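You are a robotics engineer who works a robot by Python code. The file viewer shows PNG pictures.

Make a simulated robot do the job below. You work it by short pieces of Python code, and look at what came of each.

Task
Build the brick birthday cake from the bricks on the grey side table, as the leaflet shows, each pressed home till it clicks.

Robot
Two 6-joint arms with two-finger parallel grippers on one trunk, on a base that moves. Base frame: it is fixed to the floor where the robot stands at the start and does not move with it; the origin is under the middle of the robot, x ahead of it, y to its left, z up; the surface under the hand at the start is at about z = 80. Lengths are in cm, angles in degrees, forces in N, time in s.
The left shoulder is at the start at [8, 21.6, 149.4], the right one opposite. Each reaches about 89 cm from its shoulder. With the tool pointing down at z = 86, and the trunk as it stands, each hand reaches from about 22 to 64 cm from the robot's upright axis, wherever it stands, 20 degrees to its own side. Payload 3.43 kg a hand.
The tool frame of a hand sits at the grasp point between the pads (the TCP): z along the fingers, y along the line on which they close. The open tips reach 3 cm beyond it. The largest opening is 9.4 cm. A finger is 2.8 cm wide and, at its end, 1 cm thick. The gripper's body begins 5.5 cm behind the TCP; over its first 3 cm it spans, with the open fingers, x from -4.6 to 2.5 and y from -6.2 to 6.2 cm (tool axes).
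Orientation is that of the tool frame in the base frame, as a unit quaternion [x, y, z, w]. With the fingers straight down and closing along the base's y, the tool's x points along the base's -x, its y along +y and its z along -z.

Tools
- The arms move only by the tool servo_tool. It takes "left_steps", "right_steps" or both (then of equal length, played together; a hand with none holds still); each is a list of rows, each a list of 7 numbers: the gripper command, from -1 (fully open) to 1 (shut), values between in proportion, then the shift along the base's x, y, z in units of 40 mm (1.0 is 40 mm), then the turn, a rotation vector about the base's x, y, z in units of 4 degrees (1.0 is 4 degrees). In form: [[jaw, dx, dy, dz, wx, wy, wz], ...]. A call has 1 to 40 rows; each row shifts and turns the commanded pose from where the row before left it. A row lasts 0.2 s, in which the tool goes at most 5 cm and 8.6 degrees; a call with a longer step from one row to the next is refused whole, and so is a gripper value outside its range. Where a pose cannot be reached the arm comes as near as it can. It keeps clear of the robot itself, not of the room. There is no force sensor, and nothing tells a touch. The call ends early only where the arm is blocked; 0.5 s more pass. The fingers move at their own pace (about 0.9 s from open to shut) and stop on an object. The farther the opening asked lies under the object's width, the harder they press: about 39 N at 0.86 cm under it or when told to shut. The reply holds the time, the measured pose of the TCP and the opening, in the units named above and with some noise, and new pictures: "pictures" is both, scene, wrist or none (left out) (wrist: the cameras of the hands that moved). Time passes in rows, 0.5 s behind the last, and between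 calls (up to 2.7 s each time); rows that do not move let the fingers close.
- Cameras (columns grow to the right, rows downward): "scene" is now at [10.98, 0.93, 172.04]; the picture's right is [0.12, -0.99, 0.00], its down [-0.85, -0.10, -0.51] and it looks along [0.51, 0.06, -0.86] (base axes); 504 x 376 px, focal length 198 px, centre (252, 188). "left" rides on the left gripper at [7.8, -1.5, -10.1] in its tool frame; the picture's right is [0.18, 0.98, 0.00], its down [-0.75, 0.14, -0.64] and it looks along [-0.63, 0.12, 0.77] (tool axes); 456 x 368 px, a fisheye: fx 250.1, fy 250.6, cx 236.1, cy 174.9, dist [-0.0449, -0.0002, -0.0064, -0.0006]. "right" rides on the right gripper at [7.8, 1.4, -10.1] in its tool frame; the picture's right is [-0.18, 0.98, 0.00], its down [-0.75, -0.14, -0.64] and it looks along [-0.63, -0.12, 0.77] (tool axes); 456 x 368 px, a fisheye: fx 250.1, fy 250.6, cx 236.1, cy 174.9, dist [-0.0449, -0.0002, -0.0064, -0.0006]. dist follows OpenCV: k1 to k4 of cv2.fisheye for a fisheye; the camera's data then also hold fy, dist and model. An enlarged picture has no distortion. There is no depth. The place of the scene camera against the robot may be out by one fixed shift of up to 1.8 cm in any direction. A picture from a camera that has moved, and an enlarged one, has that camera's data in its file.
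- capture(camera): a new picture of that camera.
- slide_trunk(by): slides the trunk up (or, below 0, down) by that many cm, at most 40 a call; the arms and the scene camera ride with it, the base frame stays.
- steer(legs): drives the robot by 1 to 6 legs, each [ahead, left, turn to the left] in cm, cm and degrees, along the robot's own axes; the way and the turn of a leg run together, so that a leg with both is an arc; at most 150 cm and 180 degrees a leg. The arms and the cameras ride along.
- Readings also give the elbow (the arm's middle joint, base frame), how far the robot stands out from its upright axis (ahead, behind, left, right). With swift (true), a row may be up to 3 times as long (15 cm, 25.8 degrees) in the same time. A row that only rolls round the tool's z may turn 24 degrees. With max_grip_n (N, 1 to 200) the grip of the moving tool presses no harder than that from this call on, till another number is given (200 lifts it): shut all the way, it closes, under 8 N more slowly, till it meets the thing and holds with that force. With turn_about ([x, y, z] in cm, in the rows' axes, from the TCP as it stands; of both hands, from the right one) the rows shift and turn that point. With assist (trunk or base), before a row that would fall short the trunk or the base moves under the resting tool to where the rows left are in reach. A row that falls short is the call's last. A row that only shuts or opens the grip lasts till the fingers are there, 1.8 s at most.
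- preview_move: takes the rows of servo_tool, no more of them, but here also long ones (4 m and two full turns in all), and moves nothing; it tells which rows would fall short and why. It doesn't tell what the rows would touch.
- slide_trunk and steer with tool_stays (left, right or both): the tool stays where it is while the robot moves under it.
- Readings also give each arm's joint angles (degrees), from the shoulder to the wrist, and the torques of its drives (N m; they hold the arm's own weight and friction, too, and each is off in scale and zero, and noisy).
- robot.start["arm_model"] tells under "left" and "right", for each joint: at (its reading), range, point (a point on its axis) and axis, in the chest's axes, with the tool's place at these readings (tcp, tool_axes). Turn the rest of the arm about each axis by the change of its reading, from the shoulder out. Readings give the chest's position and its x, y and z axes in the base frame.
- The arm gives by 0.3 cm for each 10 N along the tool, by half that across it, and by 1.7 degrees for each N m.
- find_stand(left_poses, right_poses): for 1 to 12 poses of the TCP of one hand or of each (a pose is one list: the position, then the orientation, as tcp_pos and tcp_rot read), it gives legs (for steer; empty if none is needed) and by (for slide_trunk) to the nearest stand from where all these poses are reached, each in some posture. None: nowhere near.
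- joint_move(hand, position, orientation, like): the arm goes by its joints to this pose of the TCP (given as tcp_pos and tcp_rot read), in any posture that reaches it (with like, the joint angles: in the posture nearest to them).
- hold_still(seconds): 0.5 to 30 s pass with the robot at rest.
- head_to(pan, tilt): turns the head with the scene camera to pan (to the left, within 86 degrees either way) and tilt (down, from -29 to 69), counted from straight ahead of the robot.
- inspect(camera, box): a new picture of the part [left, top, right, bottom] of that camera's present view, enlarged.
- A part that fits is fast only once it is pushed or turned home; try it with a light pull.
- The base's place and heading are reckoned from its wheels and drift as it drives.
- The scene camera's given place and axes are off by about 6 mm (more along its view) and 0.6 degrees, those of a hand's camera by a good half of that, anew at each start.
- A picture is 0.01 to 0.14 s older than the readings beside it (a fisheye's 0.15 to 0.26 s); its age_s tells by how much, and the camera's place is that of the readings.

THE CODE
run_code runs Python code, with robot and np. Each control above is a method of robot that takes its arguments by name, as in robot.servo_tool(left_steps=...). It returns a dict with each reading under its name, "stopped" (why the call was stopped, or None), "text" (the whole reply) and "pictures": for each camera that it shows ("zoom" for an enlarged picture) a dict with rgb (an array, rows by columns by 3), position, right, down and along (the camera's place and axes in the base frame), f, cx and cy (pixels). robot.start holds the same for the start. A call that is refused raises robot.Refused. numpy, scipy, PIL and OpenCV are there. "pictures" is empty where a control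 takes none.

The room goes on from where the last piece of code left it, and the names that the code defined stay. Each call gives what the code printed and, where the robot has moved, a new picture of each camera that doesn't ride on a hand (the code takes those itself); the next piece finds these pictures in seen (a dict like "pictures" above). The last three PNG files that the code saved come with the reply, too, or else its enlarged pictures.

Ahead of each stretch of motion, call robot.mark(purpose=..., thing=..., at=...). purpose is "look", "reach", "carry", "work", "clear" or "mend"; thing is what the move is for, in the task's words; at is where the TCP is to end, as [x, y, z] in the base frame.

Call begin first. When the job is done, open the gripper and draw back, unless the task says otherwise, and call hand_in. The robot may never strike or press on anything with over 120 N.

Request:
begin()

```text
The code runs in /workdir/runs/start0.
time: 0.0
left_tcp_pos: [52.3, 35.87, 106.21]
left_tcp_rot: [0.001, 1.0, 0.0, 0.0]
left_finger_gap: 9.41
left_joint angles: [17.8, 20.4, 0.0, 94.5, 0.0, -114.9, -17.8]
left_joint torques: [0.44, 14.01, -0.38, 6.88, -0.06, 0.01, -0.03]
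left_elbow: [23.4, 26.85, 116.51]
right_tcp_pos: [45.56, -6.81, 101.34]
right_tcp_rot: [0.0, 1.0, 0.0, 0.0]
right_finger_gap: 9.4
right_joint angles: [-21.4, 9.0, 0.0, 101.6, 0.0, -110.6, 21.4]
right_joint torques: [0.16, 11.15, 0.0, 6.58, 0.06, -0.09, 0.01]
right_elbow: [16.82, -17.94, 114.19]
trunk travel left (down, up): [-82.6, 1.4]
robot x, y, heading: [0.03, 0.18, -0.1]
stands out: [57.2, 33.2, 41.9, 30.6]
chest position: [-0.03, -0.02, 149.37]
chest axes: [[1.0, 0.0, -0.0002], [0.0, 1.0, -0.0001], [0.0002, 0.0001, 1.0]]
head pan, tilt: [6.6, 59.1]
at 0 s; pictures: scene
```

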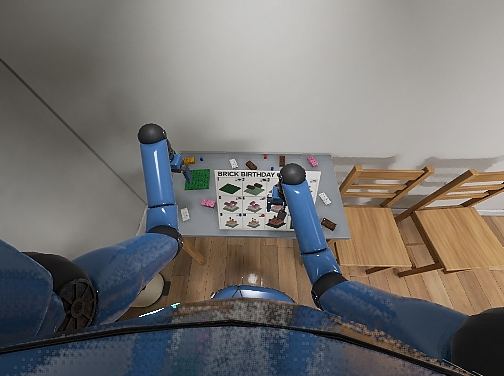

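```python
from PIL import Image
print(robot.start.keys())
print(robot.start['arm_model'])
r=robot.inspect(camera='scene',box=[170,140,350,250])
print(r['text'])
z=r['pictures']['zoom']; print({k:v for k,v in z.items() if k!='rgb'}, z['rgb'].shape)
Image.fromarray(z['rgb']).save('a.png')
for c in ['left','right']:
    r=robot.capture(camera=c); p=r['pictures'][c]; print({k:v for k,v in p.items() if k!='rgb'}); Image.fromarray(p['rgb']).save(c+'.png')
```

```text
dict_keys(['stopped', 'text', 'time', 'left_tcp_pos', 'left_tcp_rot', 'left_finger_gap', 'left_joint angles', 'left_joint torques', 'left_elbow', 'right_tcp_pos', 'right_tcp_rot', 'right_finger_gap', 'right_joint angles', 'right_joint torques', 'right_elbow', 'trunk travel left (down, up)', 'robot x, y, heading', 'stands out', 'chest position', 'chest axes', 'head pan, tilt', 'pictures', 'arm_model'])
{'left': {'at': [17.76, 20.41, 0.0, 94.52, 0.0, -114.94, -17.76], 'range': [[-107.0, 107.0], [-66.0, 124.0], [0.0, 0.0], [2.0, 147.0], [-164.0, 164.0], [-115.0, 115.0], [-172.0, 172.0]], 'point': [[7.96, 21.55, 10.21], [7.97, 21.55, 0.02], [11.58, 22.71, -10.17], [23.32, 26.47, -32.65], [33.58, 29.76, -31.72], [52.22, 35.73, -22.61], [52.22, 35.73, -29.61]], 'axis': [[-0.0002, -0.0001, 1.0], [0.3051, -0.9523, 0.0], [0.0, 0.0, 0.0], [0.3051, -0.9523, 0.0], [-0.8634, -0.2766, -0.4219], [0.3051, -0.9523, 0.0], [-0.0002, -0.0001, 1.0]], 'slides': [False, False, False, False, False, False, False], 'tcp': [52.23, 35.73, -43.11], 'tool_axes': [[-1.0, 0.0, -0.0002], [0.0, 1.0, 0.0001], [0.0002, 0.0001, -1.0]]}, 'right': {'at': [-21.36, 8.95, 0.0, 101.63, 0.0, -110.58, 21.36], 'range': [[-107.0, 107.0], [-66.0, 124.0], [0.0, 0.0], [2.0, 147.0], [-164.0, 164.0], [-115.0, 115.0], [-172.0, 172.0]], 'point': [[7.96, -21.57, 10.21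], [7.97, -21.57, 0.02], [9.54, -20.96, -10.72], [16.63, -18.18, -35.2], [26.7, -14.25, -35.09], [45.53, -6.88, -27.5], [45.53, -6.88, -34.5]], 'axis': [[0.0002, 0.0001, -1.0], [0.3642, -0.9313, 0.0], [0.0, 0.0, 0.0], [0.3642, -0.9313, 0.0], [0.8718, 0.3409, 0.3517], [0.3642, -0.9313, 0.0001], [0.0003, 0.0, -1.0]], 'slides': [False, False, False, False, False, False, False], 'tcp': [45.53, -6.88, -48.0], 'tool_axes': [[-1.0, 0.0, -0.0003], [0.0, 1.0, 0.0], [0.0003, 0.0, -1.0]]}}
2.80 times; it has an f, cx and cy of its own
{'position': array([ 10.98,   0.93, 172.04]), 'right': array([ 0.1153, -0.9933,  0.    ]), 'down': array([-0.8521, -0.0989, -0.514 ]), 'along': array([ 0.5105,  0.0592, -0.8578]), 'f': 555.3, 'cx': 229.6, 'cy': 168.4, 'age_s': 0.018} (376, 504, 3)
{'position': array([ 44.37,  34.26, 116.34]), 'right': array([-1.836e-01,  9.830e-01, -3.000e-04]), 'down': array([0.7539, 0.141 , 0.6418]), 'along': array([ 0.6309,  0.1176, -0.7669]), 'f': 250.1, 'cx': 236.1, 'cy': 174.9, 'fy': 250.6, 'dist': array([-0.0449, -0.0002, -0.0064, -0.0006]), 'model': 'fisheye', 'age_s': 0.208}
{'position': array([ 37.78,  -5.42, 111.55]), 'right': array([ 1.834e-01,  9.830e-01, -6.000e-04]), 'down': array([ 0.7542, -0.1404,  0.6415]), 'along': array([ 0.6305, -0.1181, -0.7672]), 'f': 250.1, 'cx': 236.1, 'cy': 174.9, 'fy': 250.6, 'dist': array([-0.0449, -0.0002, -0.0064, -0.0006]), 'model': 'fisheye', 'age_s': 0.229}
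at 0 s; pictures: a.png, left.png, right.png
```

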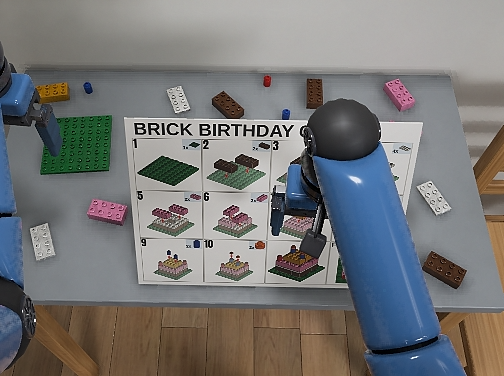

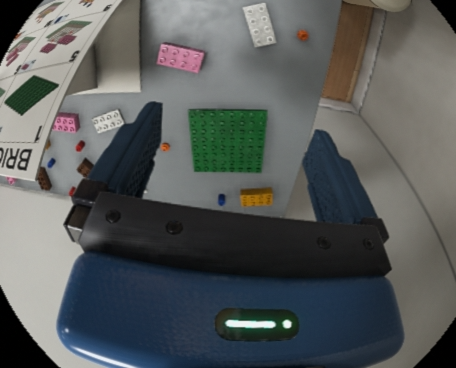

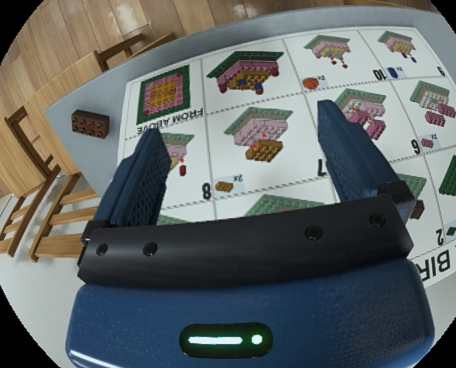

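```python
def zoom(cam,box,name=None,scale=2):
    r=robot.inspect(camera=cam,box=box); z=r['pictures']['zoom']
    if name:
        im=Image.fromarray(z['rgb']); im=im.resize((im.width*scale,im.height*scale),Image.LANCZOS); im.save(name)
    return z
z1=zoom('scene',[212,178,296,241],'a.png')
z2=zoom('right',[110,30,290,175],'b.png')
z3=zoom('right',[270,15,450,160],'c.png')
```

```text
at 0 s; pictures: a.png, b.png, c.png
```

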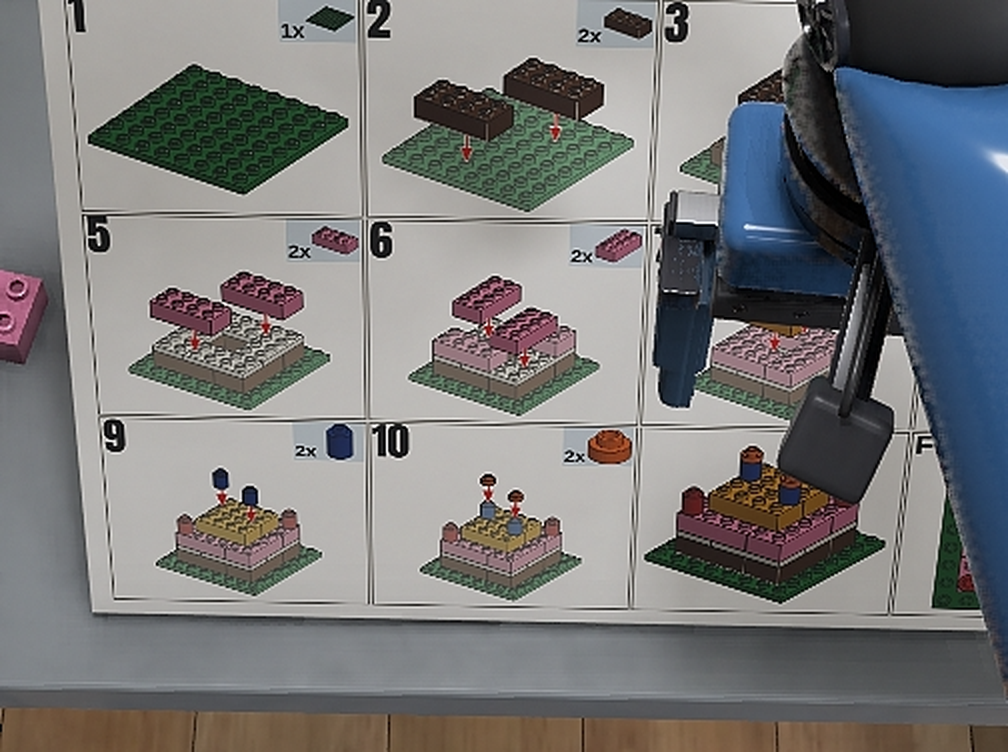

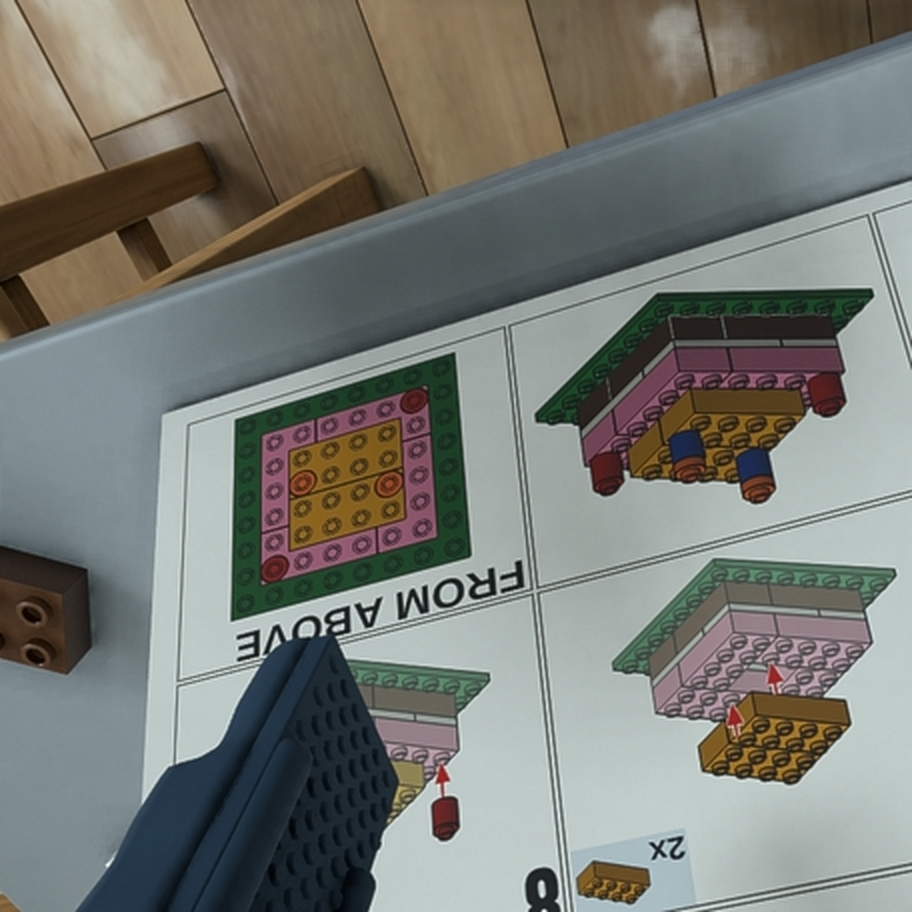

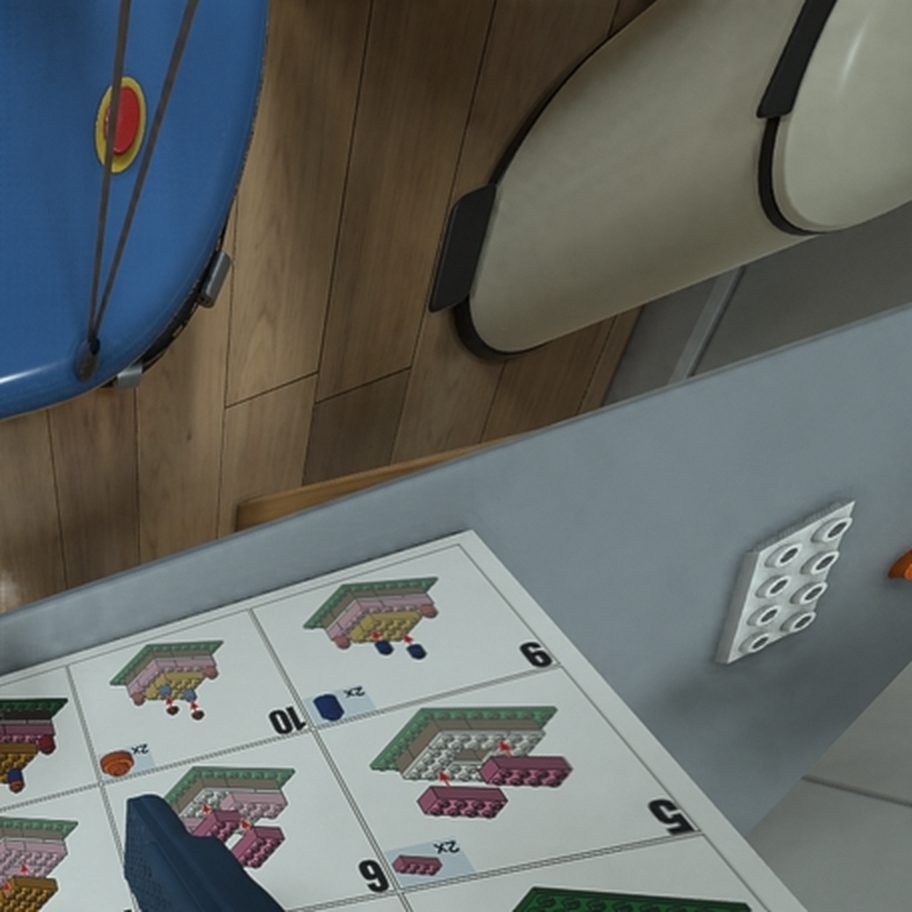

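```python
z1=zoom('left',[0,0,200,200],'a.png')
z2=zoom('left',[140,0,350,220],'b.png')
z3=zoom('scene',[220,145,340,200],'c.png')
```

```text
at 0 s; pictures: a.png, b.png, c.png
```

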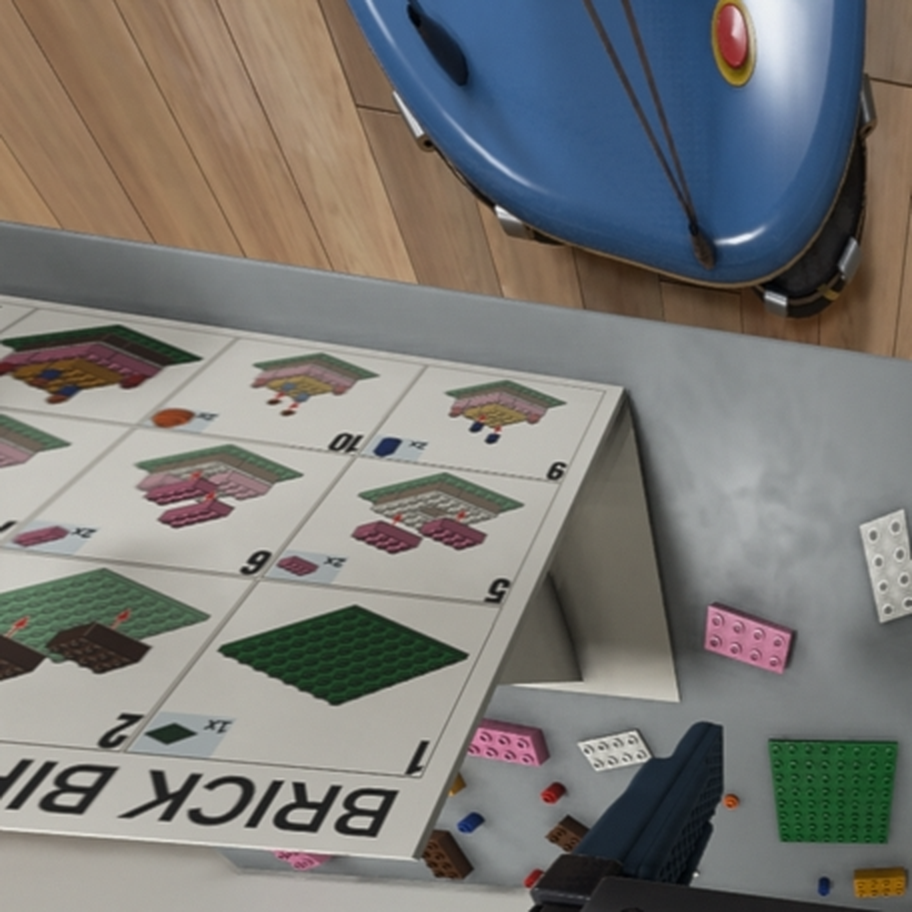

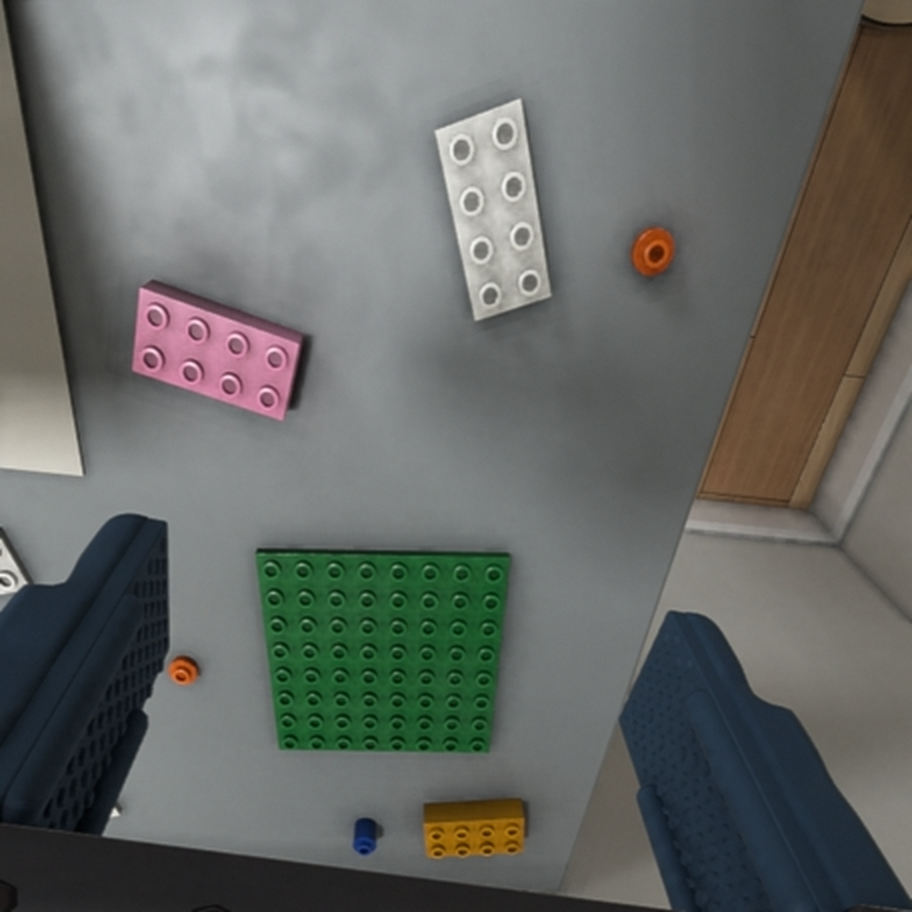

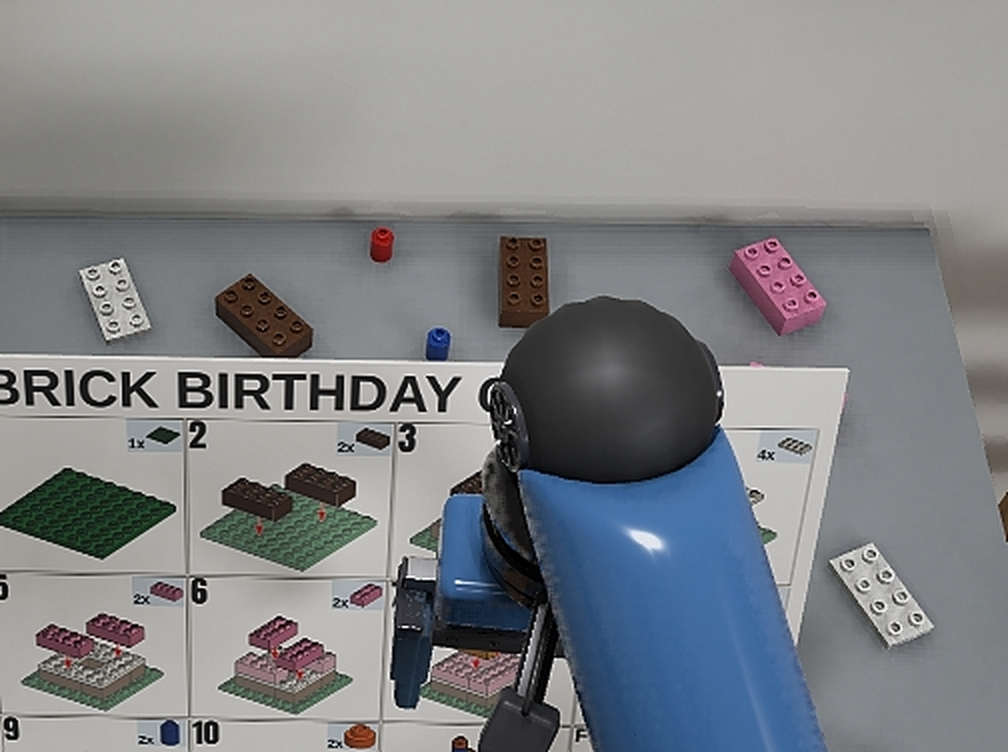

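```python
import cv2
from scipy.spatial.transform import Rotation as Rot
from scipy.optimize import least_squares
np.set_printoptions(precision=2,suppress=True,linewidth=160)
def ray(p,u,v):
    if p.get('model')=='fisheye':
        K=np.array([[p['f'],0,p['cx']],[0,p['fy'],p['cy']],[0,0,1.]])
        x,y=cv2.fisheye.undistortPoints(np.array([[[u,v]]],float),K,np.array(p['dist']))[0,0]
    else:
        x=(u-p['cx'])/p['f']; y=(v-p['cy'])/p.get('fy',p['f'])
    d=x*np.array(p['right'])+y*np.array(p['down'])+np.array(p['along'])
    return np.array(p['position'],float),d/np.linalg.norm(d)
def onz(p,u,v,z):
    o,d=ray(p,u,v); return o+d*(z-o[2])/d[2]
def proj(p,X):
    X=np.atleast_2d(X)-np.array(p['position'])
    c=np.stack([X@p['right'],X@p['down'],X@p['along']],1)
    if p.get('model')=='fisheye':
        r=np.hypot(c[:,0],c[:,1]); th=np.arctan2(r,c[:,2]); k=p['dist']
        td=th*(1+k[0]*th**2+k[1]*th**4+k[2]*th**6+k[3]*th**8); s=td/np.maximum(r,1e-9)
        return np.stack([p['f']*c[:,0]*s+p['cx'],p['fy']*c[:,1]*s+p['cy']],1)
    return np.stack([p['f']*c[:,0]/c[:,2]+p['cx'],p.get('fy',p['f'])*c[:,1]/c[:,2]+p['cy']],1)
def tri(*rays):
    A=np.zeros((3,3));b=np.zeros(3)
    for o,d in rays:
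        M=np.eye(3)-np.outer(d,d);A+=M;b+=M@o
    X=np.linalg.solve(A,b)
    return X,[float(np.linalg.norm(np.cross(X-o,d))) for o,d in rays]
def h(u): return (u+0.5)/2-0.5
LA,LB,SC=z1,z2,z3
for z in (LA,LB): print({k:v for k,v in z.items() if k!='rgb'})
SL=zoom('scene',[172,148,256,211],'a.png')
SL2=zoom('scene',[165,190,249,253],'b.png')
SR=zoom('scene',[280,180,364,243],'c.png')
```

```text
{'position': array([ 44.37,  34.26, 116.34]), 'right': array([-0.18,  0.98, -0.  ]), 'down': array([0.75, 0.14, 0.64]), 'along': array([ 0.63,  0.12, -0.77]), 'f': 197.4, 'cx': 423.2, 'cy': 423.2, 'age_s': 0.208}
{'position': array([ 44.37,  34.26, 116.34]), 'right': array([-0.18,  0.98, -0.  ]), 'down': array([0.75, 0.14, 0.64]), 'along': array([ 0.63,  0.12, -0.77]), 'f': 386.1, 'cx': 204.6, 'cy': 379.1, 'age_s': 0.208}
at 0 s; pictures: a.png, b.png, c.png
```

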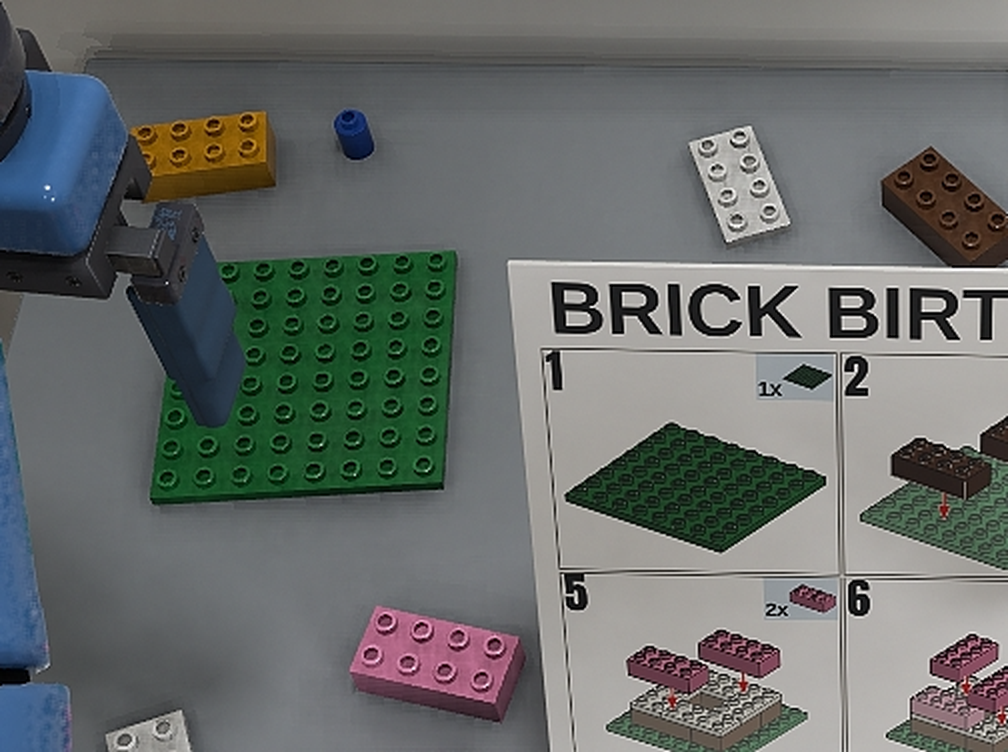

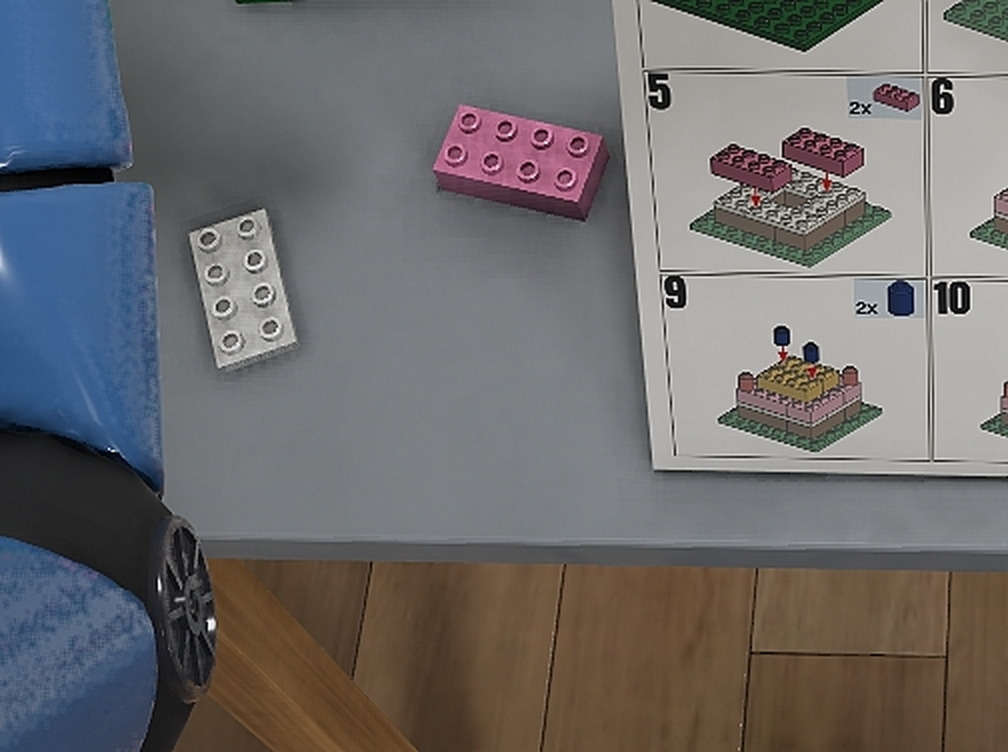

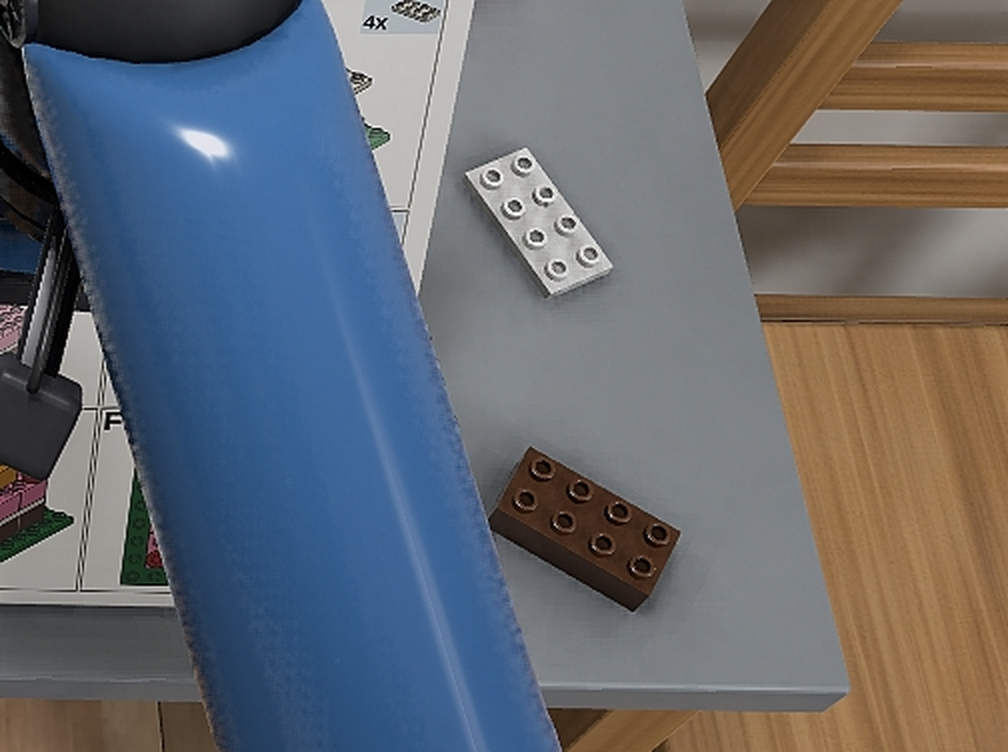

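```python
def R2(p,u,v): return ray(p,h(u),h(v))
# plate corner studs
pairs={'plate near right stud':((SL,423,464),(LB,271,568)),'near left':((SL,169,477),(LB,494,573)),'far right':((SL,436,260),(LB,289,742)),
'pink stud':((SL,482,680),(LB,156,315)),'white':((SL2,231,341),(LB,505,132)),'blue':((SL,351,116),(LB,365,848)),
'leaf near-left':((SL2,655,468),(LA,623,386)),'leaf far-left':((SL,509,261),(LA,418,858))}
for k,v in pairs.items(): print(k,tri(*[R2(*a) for a in v]))
for k,a in {'base back-left':(LA,679,701),'tbl near':(LA,850,350),'tbl near2':(LA,100,232),'tbl left':(LB,700,480),'tbl far left':(LB,560,890),'tbl near right':(SR,846,690),'tbl far right':(SC,930,228),'far':(SL,500,68),'near':(SL2,400,541)}.items(): print(k,onz(a[0],h(a[1]),h(a[2]),80))
for zz in (94,96,98,100):print(onz(SC,h(848),h(369),zz))
```

```text
plate near right stud (array([62.16, 30.78, 82.28]), [0.1866546217444163, 0.1866546217444412])
near left (array([59.37, 40.93, 84.17]), [0.005022184902035758, 0.00502218490203709])
far right (array([73.02, 32.63, 82.15]), [0.3847641475890676, 0.38476414758903954])
pink stud (array([52.04, 25.76, 82.69]), [0.021902536296087148, 0.02190253629608574])
white (array([44.07, 37.88, 81.34]), [0.3079654320557021, 0.3079654320557049])
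blue (array([80.6 , 38.32, 82.54]), [0.533581650723856, 0.5335816507238733])
leaf near-left (array([40.9 , 19.98, 80.47]), [0.04259218055642385, 0.04259218055643338])
leaf far-left (array([ 56.28,  21.51, 106.46]), [0.45794989054216795, 0.4579498905421992])
base back-left [59.95 21.5  80.  ]
tbl near [37.   33.06 80.  ]
tbl near2 [40.34 -6.11 80.  ]
tbl left [54.91 50.14 80.  ]
tbl far left [84.33 52.65 80.  ]
tbl near right [ 43.99 -41.94  80.  ]
tbl far right [ 94.31 -37.02  80.  ]
far [87.09 33.08 80.  ]
near [36.9  29.56 80.  ]
[ 70.42 -25.65  94.  ]
[ 68.9  -24.97  96.  ]
[ 67.37 -24.29  98.  ]
[ 65.85 -23.61 100.  ]
at 0 s; pictures: none, as the robot has not moved
```

```python
S0=zoom('scene',[60,140,300,320],'a.png')
R0=zoom('right',[200,0,456,200],'b.png')
L0=zoom('left',[260,0,456,220],'c.png')
for zz in (0,10,20,30): print(zz,onz(LA,h(770),h(290),zz),onz(LA,h(560),h(240),zz),onz(LA,h(800),h(315),zz))
```

```text
0 [16.76 15.28  0.  ] [ 18.19 -19.72   0.  ] [18.49 20.77  0.  ]
10 [19.14 16.91 10.  ] [ 20.44 -15.08  10.  ] [20.71 21.93 10.  ]
20 [21.51 18.54 20.  ] [ 22.69 -10.44  20.  ] [22.94 23.09 20.  ]
30 [23.88 20.18 30.  ] [24.94 -5.8  30.  ] [25.16 24.25 30.  ]
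at 0 s; pictures: a.png, b.png, c.png
```

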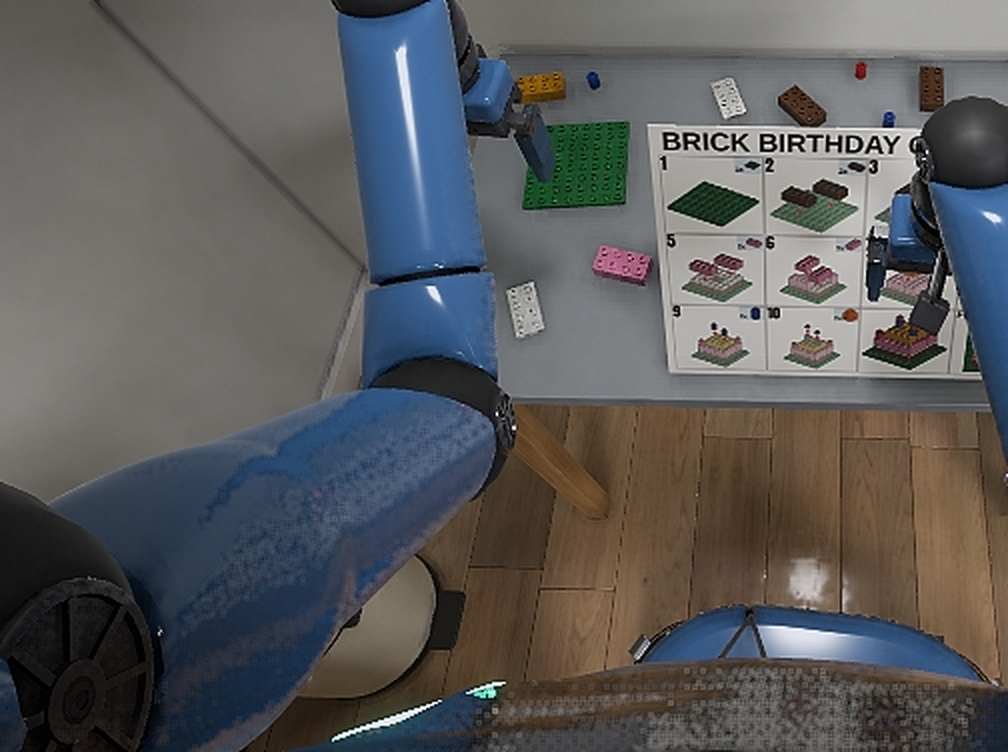

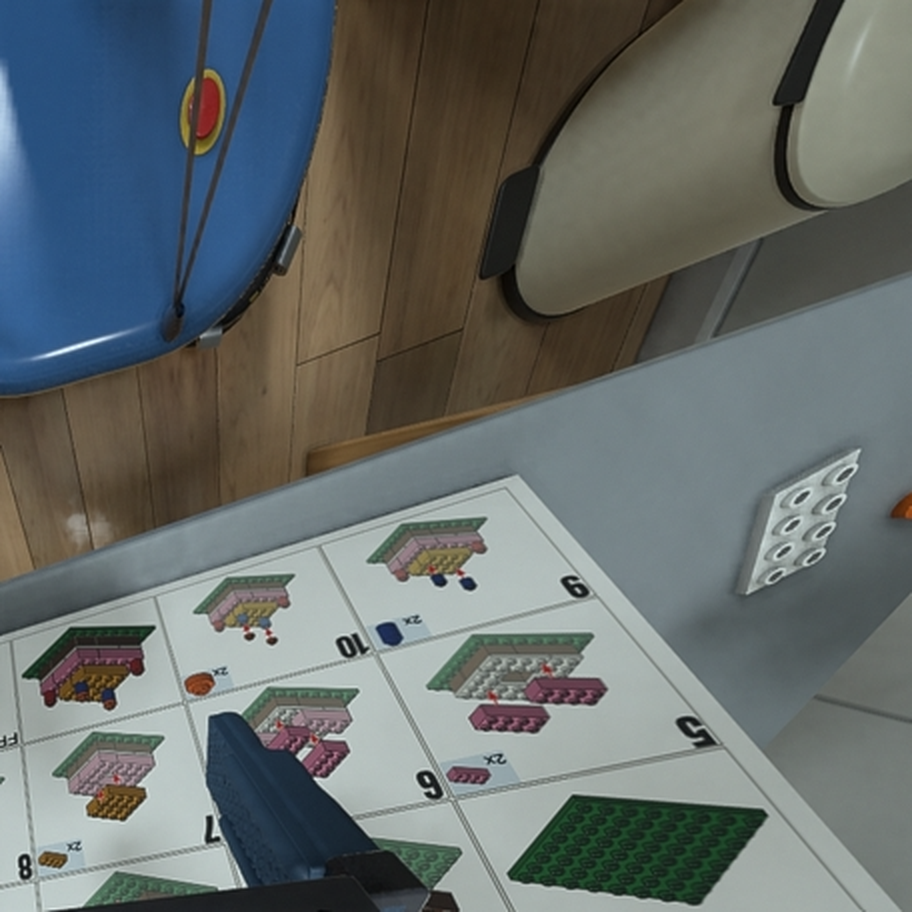

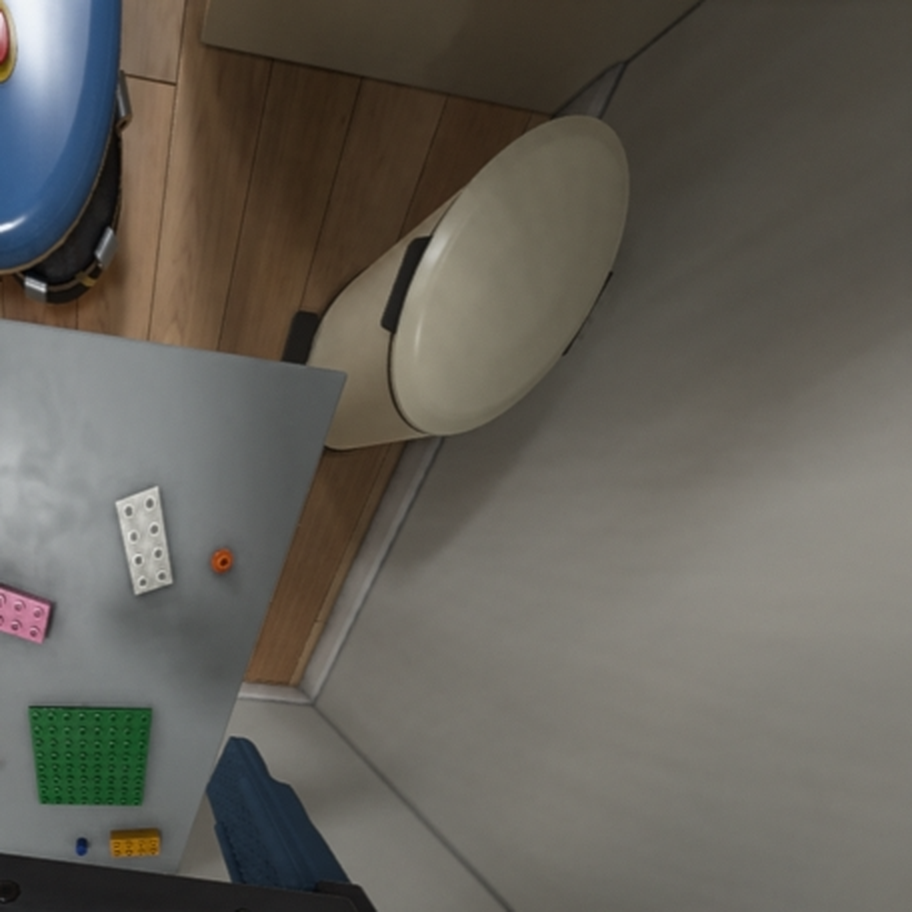

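```python
def P(p,u,v,z): return onz(p,h(u),h(v),z)
print('leg foot',P(S0,600,515,0),P(R0,310,462,0))
print('leg top',P(S0,540,405,60),P(S0,540,405,70))
print('pedal',P(S0,463,592,3),P(S0,455,647,3),P(R0,482,278,3),P(R0,506,175,3))
print('bin',P(S0,437,600,3),P(S0,415,555,3),P(S0,350,698,3))
print('cab',P(L0,203,42,0),P(L0,555,112,0))
print('wall corner',P(L0,300,686,0),P(L0,400,445,0),P(L0,245,683,0))
print('tbl near left',P(L0,346,373,80),P(L0,178,872,80))
print('base',tri(R2(R0,175,322),R2(LA,703,250)),tri(R2(R0,205,110),R2(LA,733,35)))
print('base front',P(S0,750,605,20),P(S0,850,615,20),P(S0,635,650,10),P(S0,980,680,15))
S1=zoom('scene',[260,140,504,320],'a.png')
```

```text
leg foot [36.98 44.72  0.  ] [38.84 44.11  0.  ]
leg top [41.01 41.11 60.  ] [38.33 37.52 70.  ]
pedal [20.32 65.91  3.  ] [11.44 64.4   3.  ] [21.05 66.14  3.  ] [11.64 65.32  3.  ]
bin [18.46 70.24  3.  ] [25.44 77.02  3.  ] [ 1.7  80.05  3.  ]
cab [-8.98 39.36  0.  ] [-14.1   95.88   0.  ]
wall corner [ 78.93 103.93   0.  ] [24.19 97.62 -0.  ] [81.22 86.43  0.  ]
tbl near left [35.74 48.41 80.  ] [84.12 52.78 80.  ]
base (array([21.71, 11.35, 28.58]), [0.3194655834160272, 0.31946558341602027]) (array([ 7.54, 14.95, 27.95]), [0.11720694754818606, 0.11720694754818983])
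base front [22.96 11.53 20.  ] [23.39 -5.05 20.  ] [14.55 30.85 10.  ] [ 16.72 -27.28  15.  ]
at 0 s; pictures: a.png
```

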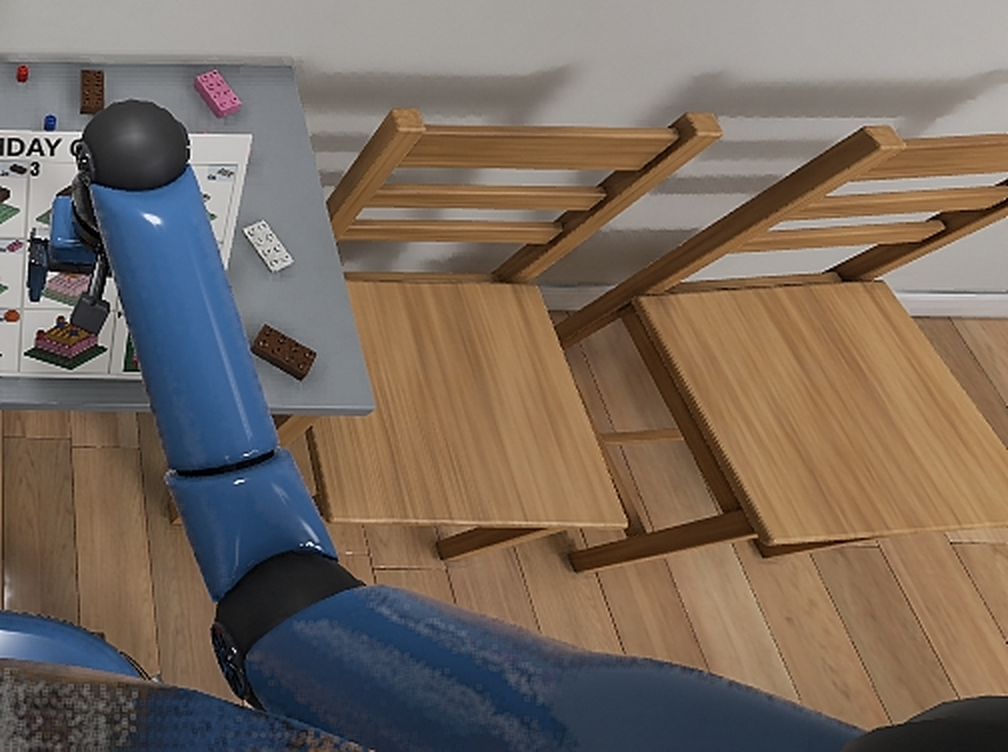

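```python
TA=np.radians(5.2); U=np.array([np.cos(TA),np.sin(TA),0]); V=np.array([-np.sin(TA),np.cos(TA),0]); Z=np.array([0,0,1.])
def uv(X): X=np.array(X,float); return np.array([X@U,X@V,X[2]])
def xy(u,v,z): return u*U+v*V+z*Z
for k,a in {'pink h':(LA,503,742,82),'white h':(LA,615,750,81),'red h':(LA,553,790,81),'orange h':(LA,457,785,82),'blue':(LA,470,822,81),'brown':(LA,566,835,82),'brown2':(LA,445,855,82),'red':(LA,534,877,81),'flame':(LA,731,800,80.6),
 's white':(SC,115,298,80.6),'s brown':(SC,263,308,82),'s red':(SC,381,234,82.2),'s blue':(SC,438,333,82.2),'s brown2':(SC,523,272,82),'s pink':(SC,776,277,82),'s pink2':(SC,757,365,82),'s pink2b':(SC,846,397,80),'s white r':(SR,538,217,80.6),'s brown r':(SR,591,517,82),
 'plate':(LB,383,657,81),'orange':(LB,475,842,82.2),'blue l':(LB,365,848,82.2),'flame l':(LB,656,250,80.8),'white l':(LB,496,215,81),'pink l':(LB,213,356,82.2)}.items():
    X=P(*a); print(k,X,uv(X))
z=zoom('left',[20,90,150,220],'a.png')
```

```text
pink h [66.01  5.82 82.  ] [66.26 -0.19 82.  ]
white h [65.54 15.36 81.  ] [66.66  9.35 81.  ]
red h [71.47  8.16 81.  ] [71.92  1.65 81.  ]
orange h [71.85 -0.4  82.  ] [71.52 -6.91 82.  ]
blue [77.59 -2.07 81.  ] [77.08 -9.09 81.  ]
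brown [76.65  8.66 82.  ] [77.12  1.67 82.  ]
brown2 [82.35 -5.86 82.  ] [ 81.48 -13.3   82.  ]
red [85.43  2.22 81.  ] [85.28 -5.53 81.  ]
flame [69.6 26.3 80.6] [71.7  19.88 80.6 ]
s white [80.89 19.78 80.6 ] [82.35 12.37 80.6 ]
s brown [80.13  9.38 82.  ] [80.65  2.08 82.  ]
s red [87.36  1.95 82.2 ] [87.17 -5.98 82.2 ]
s blue [79.24 -2.54 82.2 ] [78.68 -9.71 82.2 ]
s brown2 [85.28 -8.03 82.  ] [ 84.2  -15.73  82.  ]
s pink [ 86.85 -25.31  82.  ] [ 84.2  -33.07  82.  ]
s pink2 [ 79.19 -23.76  82.  ] [ 76.71 -30.84  82.  ]
s pink2b [ 78.73 -30.14  80.  ] [ 75.68 -37.15  80.  ]
s white r [ 63.65 -31.19  80.6 ] [ 60.56 -36.83  80.6 ]
s brown r [ 49.28 -31.83  82.  ] [ 46.2  -36.16  82.  ]
plate [66.7  36.96 81.  ] [69.77 30.76 81.  ]
orange [78.46 44.83 82.2 ] [82.2  37.53 82.2 ]
blue l [80.29 38.06 82.2 ] [83.41 30.62 82.2 ]
flame l [46.63 44.36 80.8 ] [50.46 39.95 80.8 ]
white l [46.68 37.98 81.  ] [49.93 33.59 81.  ]
pink l [53.19 27.87 82.2 ] [55.49 22.93 82.2 ]
at 0 s; pictures: a.png
```

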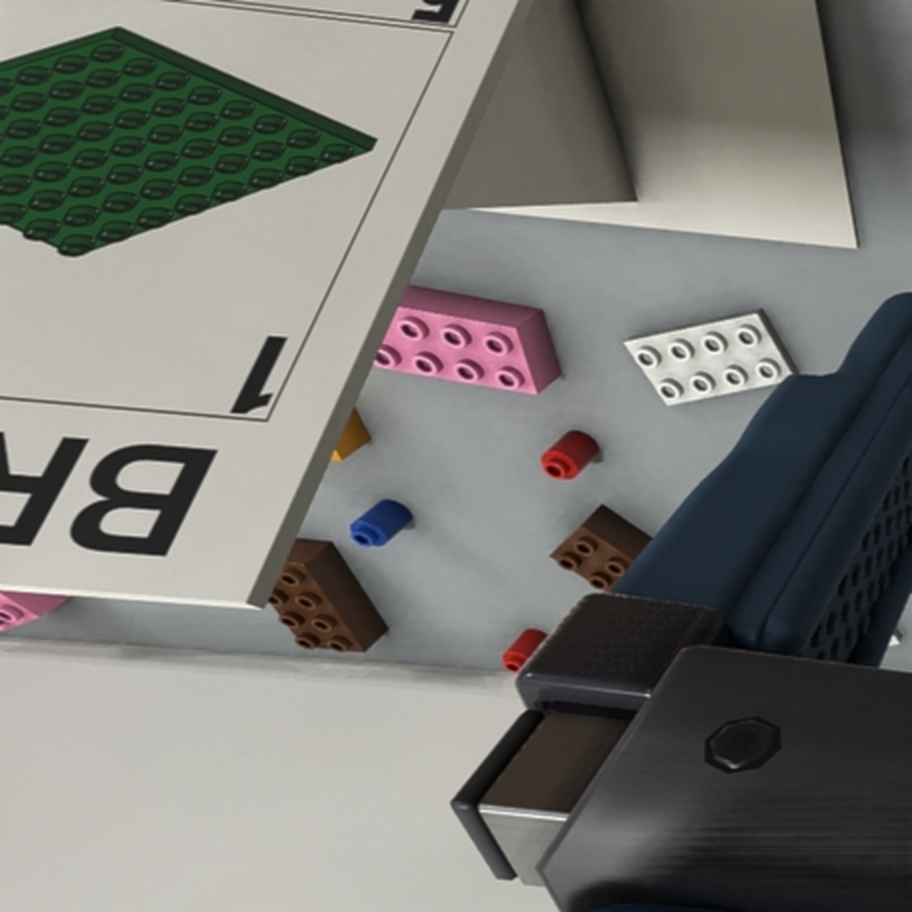

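```python
src='''
import numpy as np
from scipy.spatial.transform import Rotation as Rot
IDX=[0,1,3,4,5,6]
def rot(a,t):
    K=np.array([[0,-a[2],a[1]],[a[2],0,-a[0]],[-a[1],a[0],0]]); return np.eye(3)+np.sin(t)*K+(1-np.cos(t))*K@K
def Rz(d): return rot([0,0,1.],np.radians(d))
class Arm:
    def __init__(s,m):
        s.at=np.array(m['at'])[IDX]; s.rng=np.array(m['range'])[IDX]; s.pt=np.array(m['point'])[IDX]
        s.ax=np.array(m['axis'])[IDX]; s.ax/=np.linalg.norm(s.ax,axis=1)[:,None]
        s.tcp=np.array(m['tcp']); s.R0=Rot.from_matrix(np.array(m['tool_axes']).T).as_matrix()
        s.sh=s.pt[1]; s.sg=np.sign(s.ax[0][2])
        e=s.pt[2]-s.sh; w=s.pt[4]-s.pt[2]
        s.az0=np.arctan2((s.pt[4]-s.sh)[1],(s.pt[4]-s.sh)[0])
        s.L1=np.linalg.norm(e); s.L2=np.linalg.norm(w)
        s.a1=np.arctan2(e[2],np.hypot(*e[:2])); s.a2=np.arctan2(w[2],np.hypot(*w[:2]))
    def fk(s,q):
        R=np.eye(3); t=np.zeros(3); pts=[]; axs=[]
        for i in range(6):
            pts.append(R@s.pt[i]+t); axs.append(R@s.ax[i])
            r=rot(s.ax[i],np.radians(q[i]-s.at[i])); t=t+R@(s.pt[i]-r@s.pt[i]); R=R@r
        return R@s.tcp+t,R@s.R0,np.array(pts),np.array(axs)
    def ik(s,p,R):
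        w=p-20.5*R[:,2]-s.sh; r=np.hypot(*w[:2]); d=np.linalg.norm(w)
        if d>s.L1+s.L2-1e-3 or d<10: return None
        az=np.arctan2(w[1],w[0]); el=np.arctan2(w[2],r)
        a1=el-np.arccos((s.L1**2+d*d-s.L2**2)/(2*s.L1*d)); a2=el+np.arccos((s.L2**2+d*d-s.L1**2)/(2*s.L2*d))
        q=s.at.copy(); q[0]+=s.sg*np.degrees(az-s.az0); q[1]+=np.degrees(a1-s.a1); q[2]+=np.degrees((a2-a1)-(s.a2-s.a1))
        q[3:]=0
        _,R0,_,ax=s.fk(q)
        # roll-pitch-roll wrist
        zf=R0[:,2]; yf=ax[4]; xf=np.cross(yf,zf); F=np.stack([xf,yf,zf],1)
        M=F.T@R@R0.T@F
        b=-np.arccos(np.clip(M[2,2],-1,1)); sb=np.sin(b)
        a=np.arctan2(M[1,2]/sb,M[0,2]/sb); c=np.arctan2(M[2,1]/sb,-M[2,0]/sb)
        q[3]=np.degrees(a)*np.sign(ax[3]@zf); q[4]=np.degrees(b); q[5]=np.degrees(c)*np.sign(ax[5]@zf)
        return q
'''
open('kin.py','w').write(src); exec(src)
ARM={k:Arm(robot.start['arm_model'][k]) for k in ('left','right')}
for k,a in ARM.items():
    print(a.L1,a.L2)
    for q in ([10,30,60,20,-70,50],[-30,40,20,-30,-50,-120]):
        p,R,pts,ax=a.fk(np.array(q,float)); print(a.ik(p,R), np.linalg.norm(pts[4]-pts[1]))
for e in (2,10,20,30,40): 
    p,R,pts,ax=ARM['left'].fk(np.array([0,45,e,0,-50,0.])); print(e,np.linalg.norm(pts[4]-pts[1]))
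print(robot.find_stand(left_poses=[[66,37,84,0,1,0,0]])['text'])
print(robot.find_stand(left_poses=[[66,37,84,0,1,0,0],[80,9,84,0,1,0,0]])['text'])
```

```text
36.43017705145008 31.964968324714476
[ 10.01  30.01  59.99  20.   -70.    49.99] 62.62257933189683
[ -30.     39.95   20.09  -29.99  -50.03 -120.02] 68.24854759274388
36.427134117303275 31.971706241613074
[  9.99  29.99  60.02  20.   -70.01  50.01] 62.62707545725975
[ -29.99   40.01   19.98  -30.    -49.99 -120.  ] 68.25287227121065
2 68.11078586300633
10 68.37925626064292
20 68.24837215383133
30 67.60031398225982
40 66.44007916064861
legs: [[15.0, 0.0, 0.0]]
by: -20.0
legs: [[22.5, -7.5, 0.0]]
by: -20.0
at 0 s; pictures: scene
```

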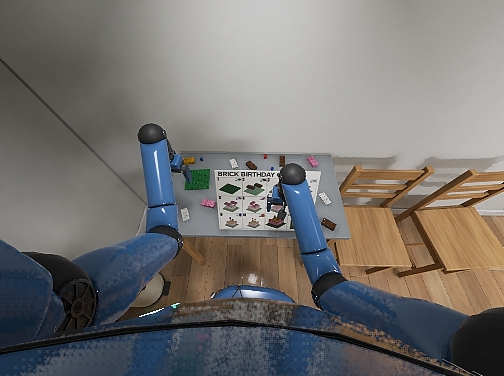

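```python
src2='''
# all in the table frame (u,v,z)
LEAF=dict(v0=-26.8,v1=16.4,tri=np.array([[42.3,80.],[58.3,106.6],[61.7,80.]])); WALL=90.0
def d_leaf(X):
    q=X[:,[0,2]]; T=LEAF['tri']; dm=np.full(len(X),1e9); ins=np.ones(len(X),bool)
    for i in range(3):
        a=T[i];b=T[(i+1)%3];e=b-a;t=np.clip((q-a)@e/(e@e),0,1); dm=np.minimum(dm,np.linalg.norm(q-a-t[:,None]*e,axis=1))
        ins&=(e[0]*(q-a)[:,1]-e[1]*(q-a)[:,0])<0
    dv=np.maximum(LEAF['v0']-X[:,1],X[:,1]-LEAF['v1'])
    d2=np.where(ins,-dm,dm)
    return np.where((d2<0)&(dv<0),np.maximum(d2,dv),np.hypot(np.maximum(d2,0),np.maximum(dv,0)))
def toolpts(hand):
    s=-1 if hand=='left' else 1
    L=[[x,y,z,0.3] for x in(-4.4,-1,2.3) for y in(-6.2,-3,0,3,6.2) for z in(-5.7,-8.5)]
    L+=[[x,y,z,1.0] for x in(-3.8,-1,2.) for y in(-6.2,-3,0,3,6.2) for z in(-10,-12)]
    L+=[[0,0,z,4.2] for z in(-13,-16,-18.5,-20.5)]
    L+=[[8.4,1.5*s,-11,3.0],[5.5,1.*s,-13,2.]]
    L+=[[0,y,z,1.4] for y in(-4,4) for z in(-4,-2)]
    return np.array(L)
TP={k:toolpts(k) for k in('left','right')}
def spheres(hand,q,base):
    p,R,pts,_=ARM[hand].fk(q)
    t=np.linspace(0,1,9)[:,None]
    S=[np.c_[pts[1]+t*(pts[2]-pts[1]),np.full(9,6.)],np.c_[pts[2]+t[::4]*(pts[3]-pts[2]),[6,5,4.6]],np.c_[pts[3]+t*(pts[4]-pts[3]),np.full(9,4.3)],np.c_[TP[hand][:,:3]@R.T+p,TP[hand][:,3]]]
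    S=np.vstack(S); S[:,:3]=S[:,:3]@Rz(base[2]).T+[base[0],base[1],base[3]]
    return S
def solve(hand,p,R,base):
    B=Rz(base[2]); q=ARM[hand].ik(B.T@(np.array(p)-[base[0],base[1],base[3]]),B.T@R)
    if q is None: return None,-99,-99
    rg=ARM[hand].rng.copy(); rg[2,0]=18
    jm=np.min(np.minimum(q-rg[:,0],rg[:,1]-q))
    S=spheres(hand,q,base)
    c=min((d_leaf(S[:,:3])-S[:,3]).min(),(WALL-S[:,0]-S[:,3]).min())
    return q,jm,c
def toolR(yaw,lean=0):
    # yaw 0: camera on the -u side, closing along v. lean>0: fingers point away from the camera side (wrist leans to camera side)
    return Rz(yaw)@rot([0,1,0.],-np.radians(lean))@np.diag([-1.,1,-1])
'''
open('clr.py','w').write(src2); exec(src2)
print(uv(P(z,637,200,80.2)),uv(P(z,857,246,80.2)))
def ok(hand,p,R,base):
    q,jm,c=solve(hand,p,R,base); return c if jm>2 else -99
for base in ([20,5,0,149],[25,5,0,149],[25,5,20,149],[25,5,35,149],[30,3,0,149],[30,3,20,149],[30,3,35,149],[25,5,0,140]):
    for hand in('left','right'):
        print(base,hand,[round(ok(hand,[69.8,30.8,84],toolR(y+6),base),1) for y in(0,90,180,270)])
```

```text
[60.57  7.95 80.2 ] [61.58 16.14 80.2 ]
[20, 5, 0, 149] left [np.float64(8.9), np.float64(8.9), -99, np.float64(8.9)]
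[20, 5, 0, 149] right [-99, -99, -99, -99]
[25, 5, 0, 149] left [np.float64(8.7), np.float64(8.7), -99, np.float64(8.7)]
[25, 5, 0, 149] right [-99, -99, -99, -99]
[25, 5, 20, 149] left [np.float64(9.2), np.float64(9.4), -99, np.float64(9.4)]
[25, 5, 20, 149] right [-99, -99, -99, -99]
[25, 5, 35, 149] left [np.float64(9.2), np.float64(9.7), -99, np.float64(9.7)]
[25, 5, 35, 149] right [np.float64(-0.8), np.float64(-0.8), np.float64(-0.8), np.float64(-0.8)]
[30, 3, 0, 149] left [np.float64(7.6), np.float64(7.6), -99, np.float64(7.6)]
[30, 3, 0, 149] right [-99, -99, -99, -99]
[30, 3, 20, 149] left [np.float64(8.6), np.float64(8.6), -99, np.float64(8.6)]
[30, 3, 20, 149] right [-99, -99, -99, -99]
[30, 3, 35, 149] left [np.float64(8.7), np.float64(8.7), -99, np.float64(8.7)]
[30, 3, 35, 149] right [np.float64(-0.5), np.float64(-0.5), np.float64(-0.5), np.float64(-0.5)]
[25, 5, 0, 140] left [np.float64(8.4), np.float64(8.4), -99, np.float64(8.4)]
[25, 5, 0, 140] right [-99, -99, -99, -99]
at 0 s; pictures: none, as the robot has not moved
```

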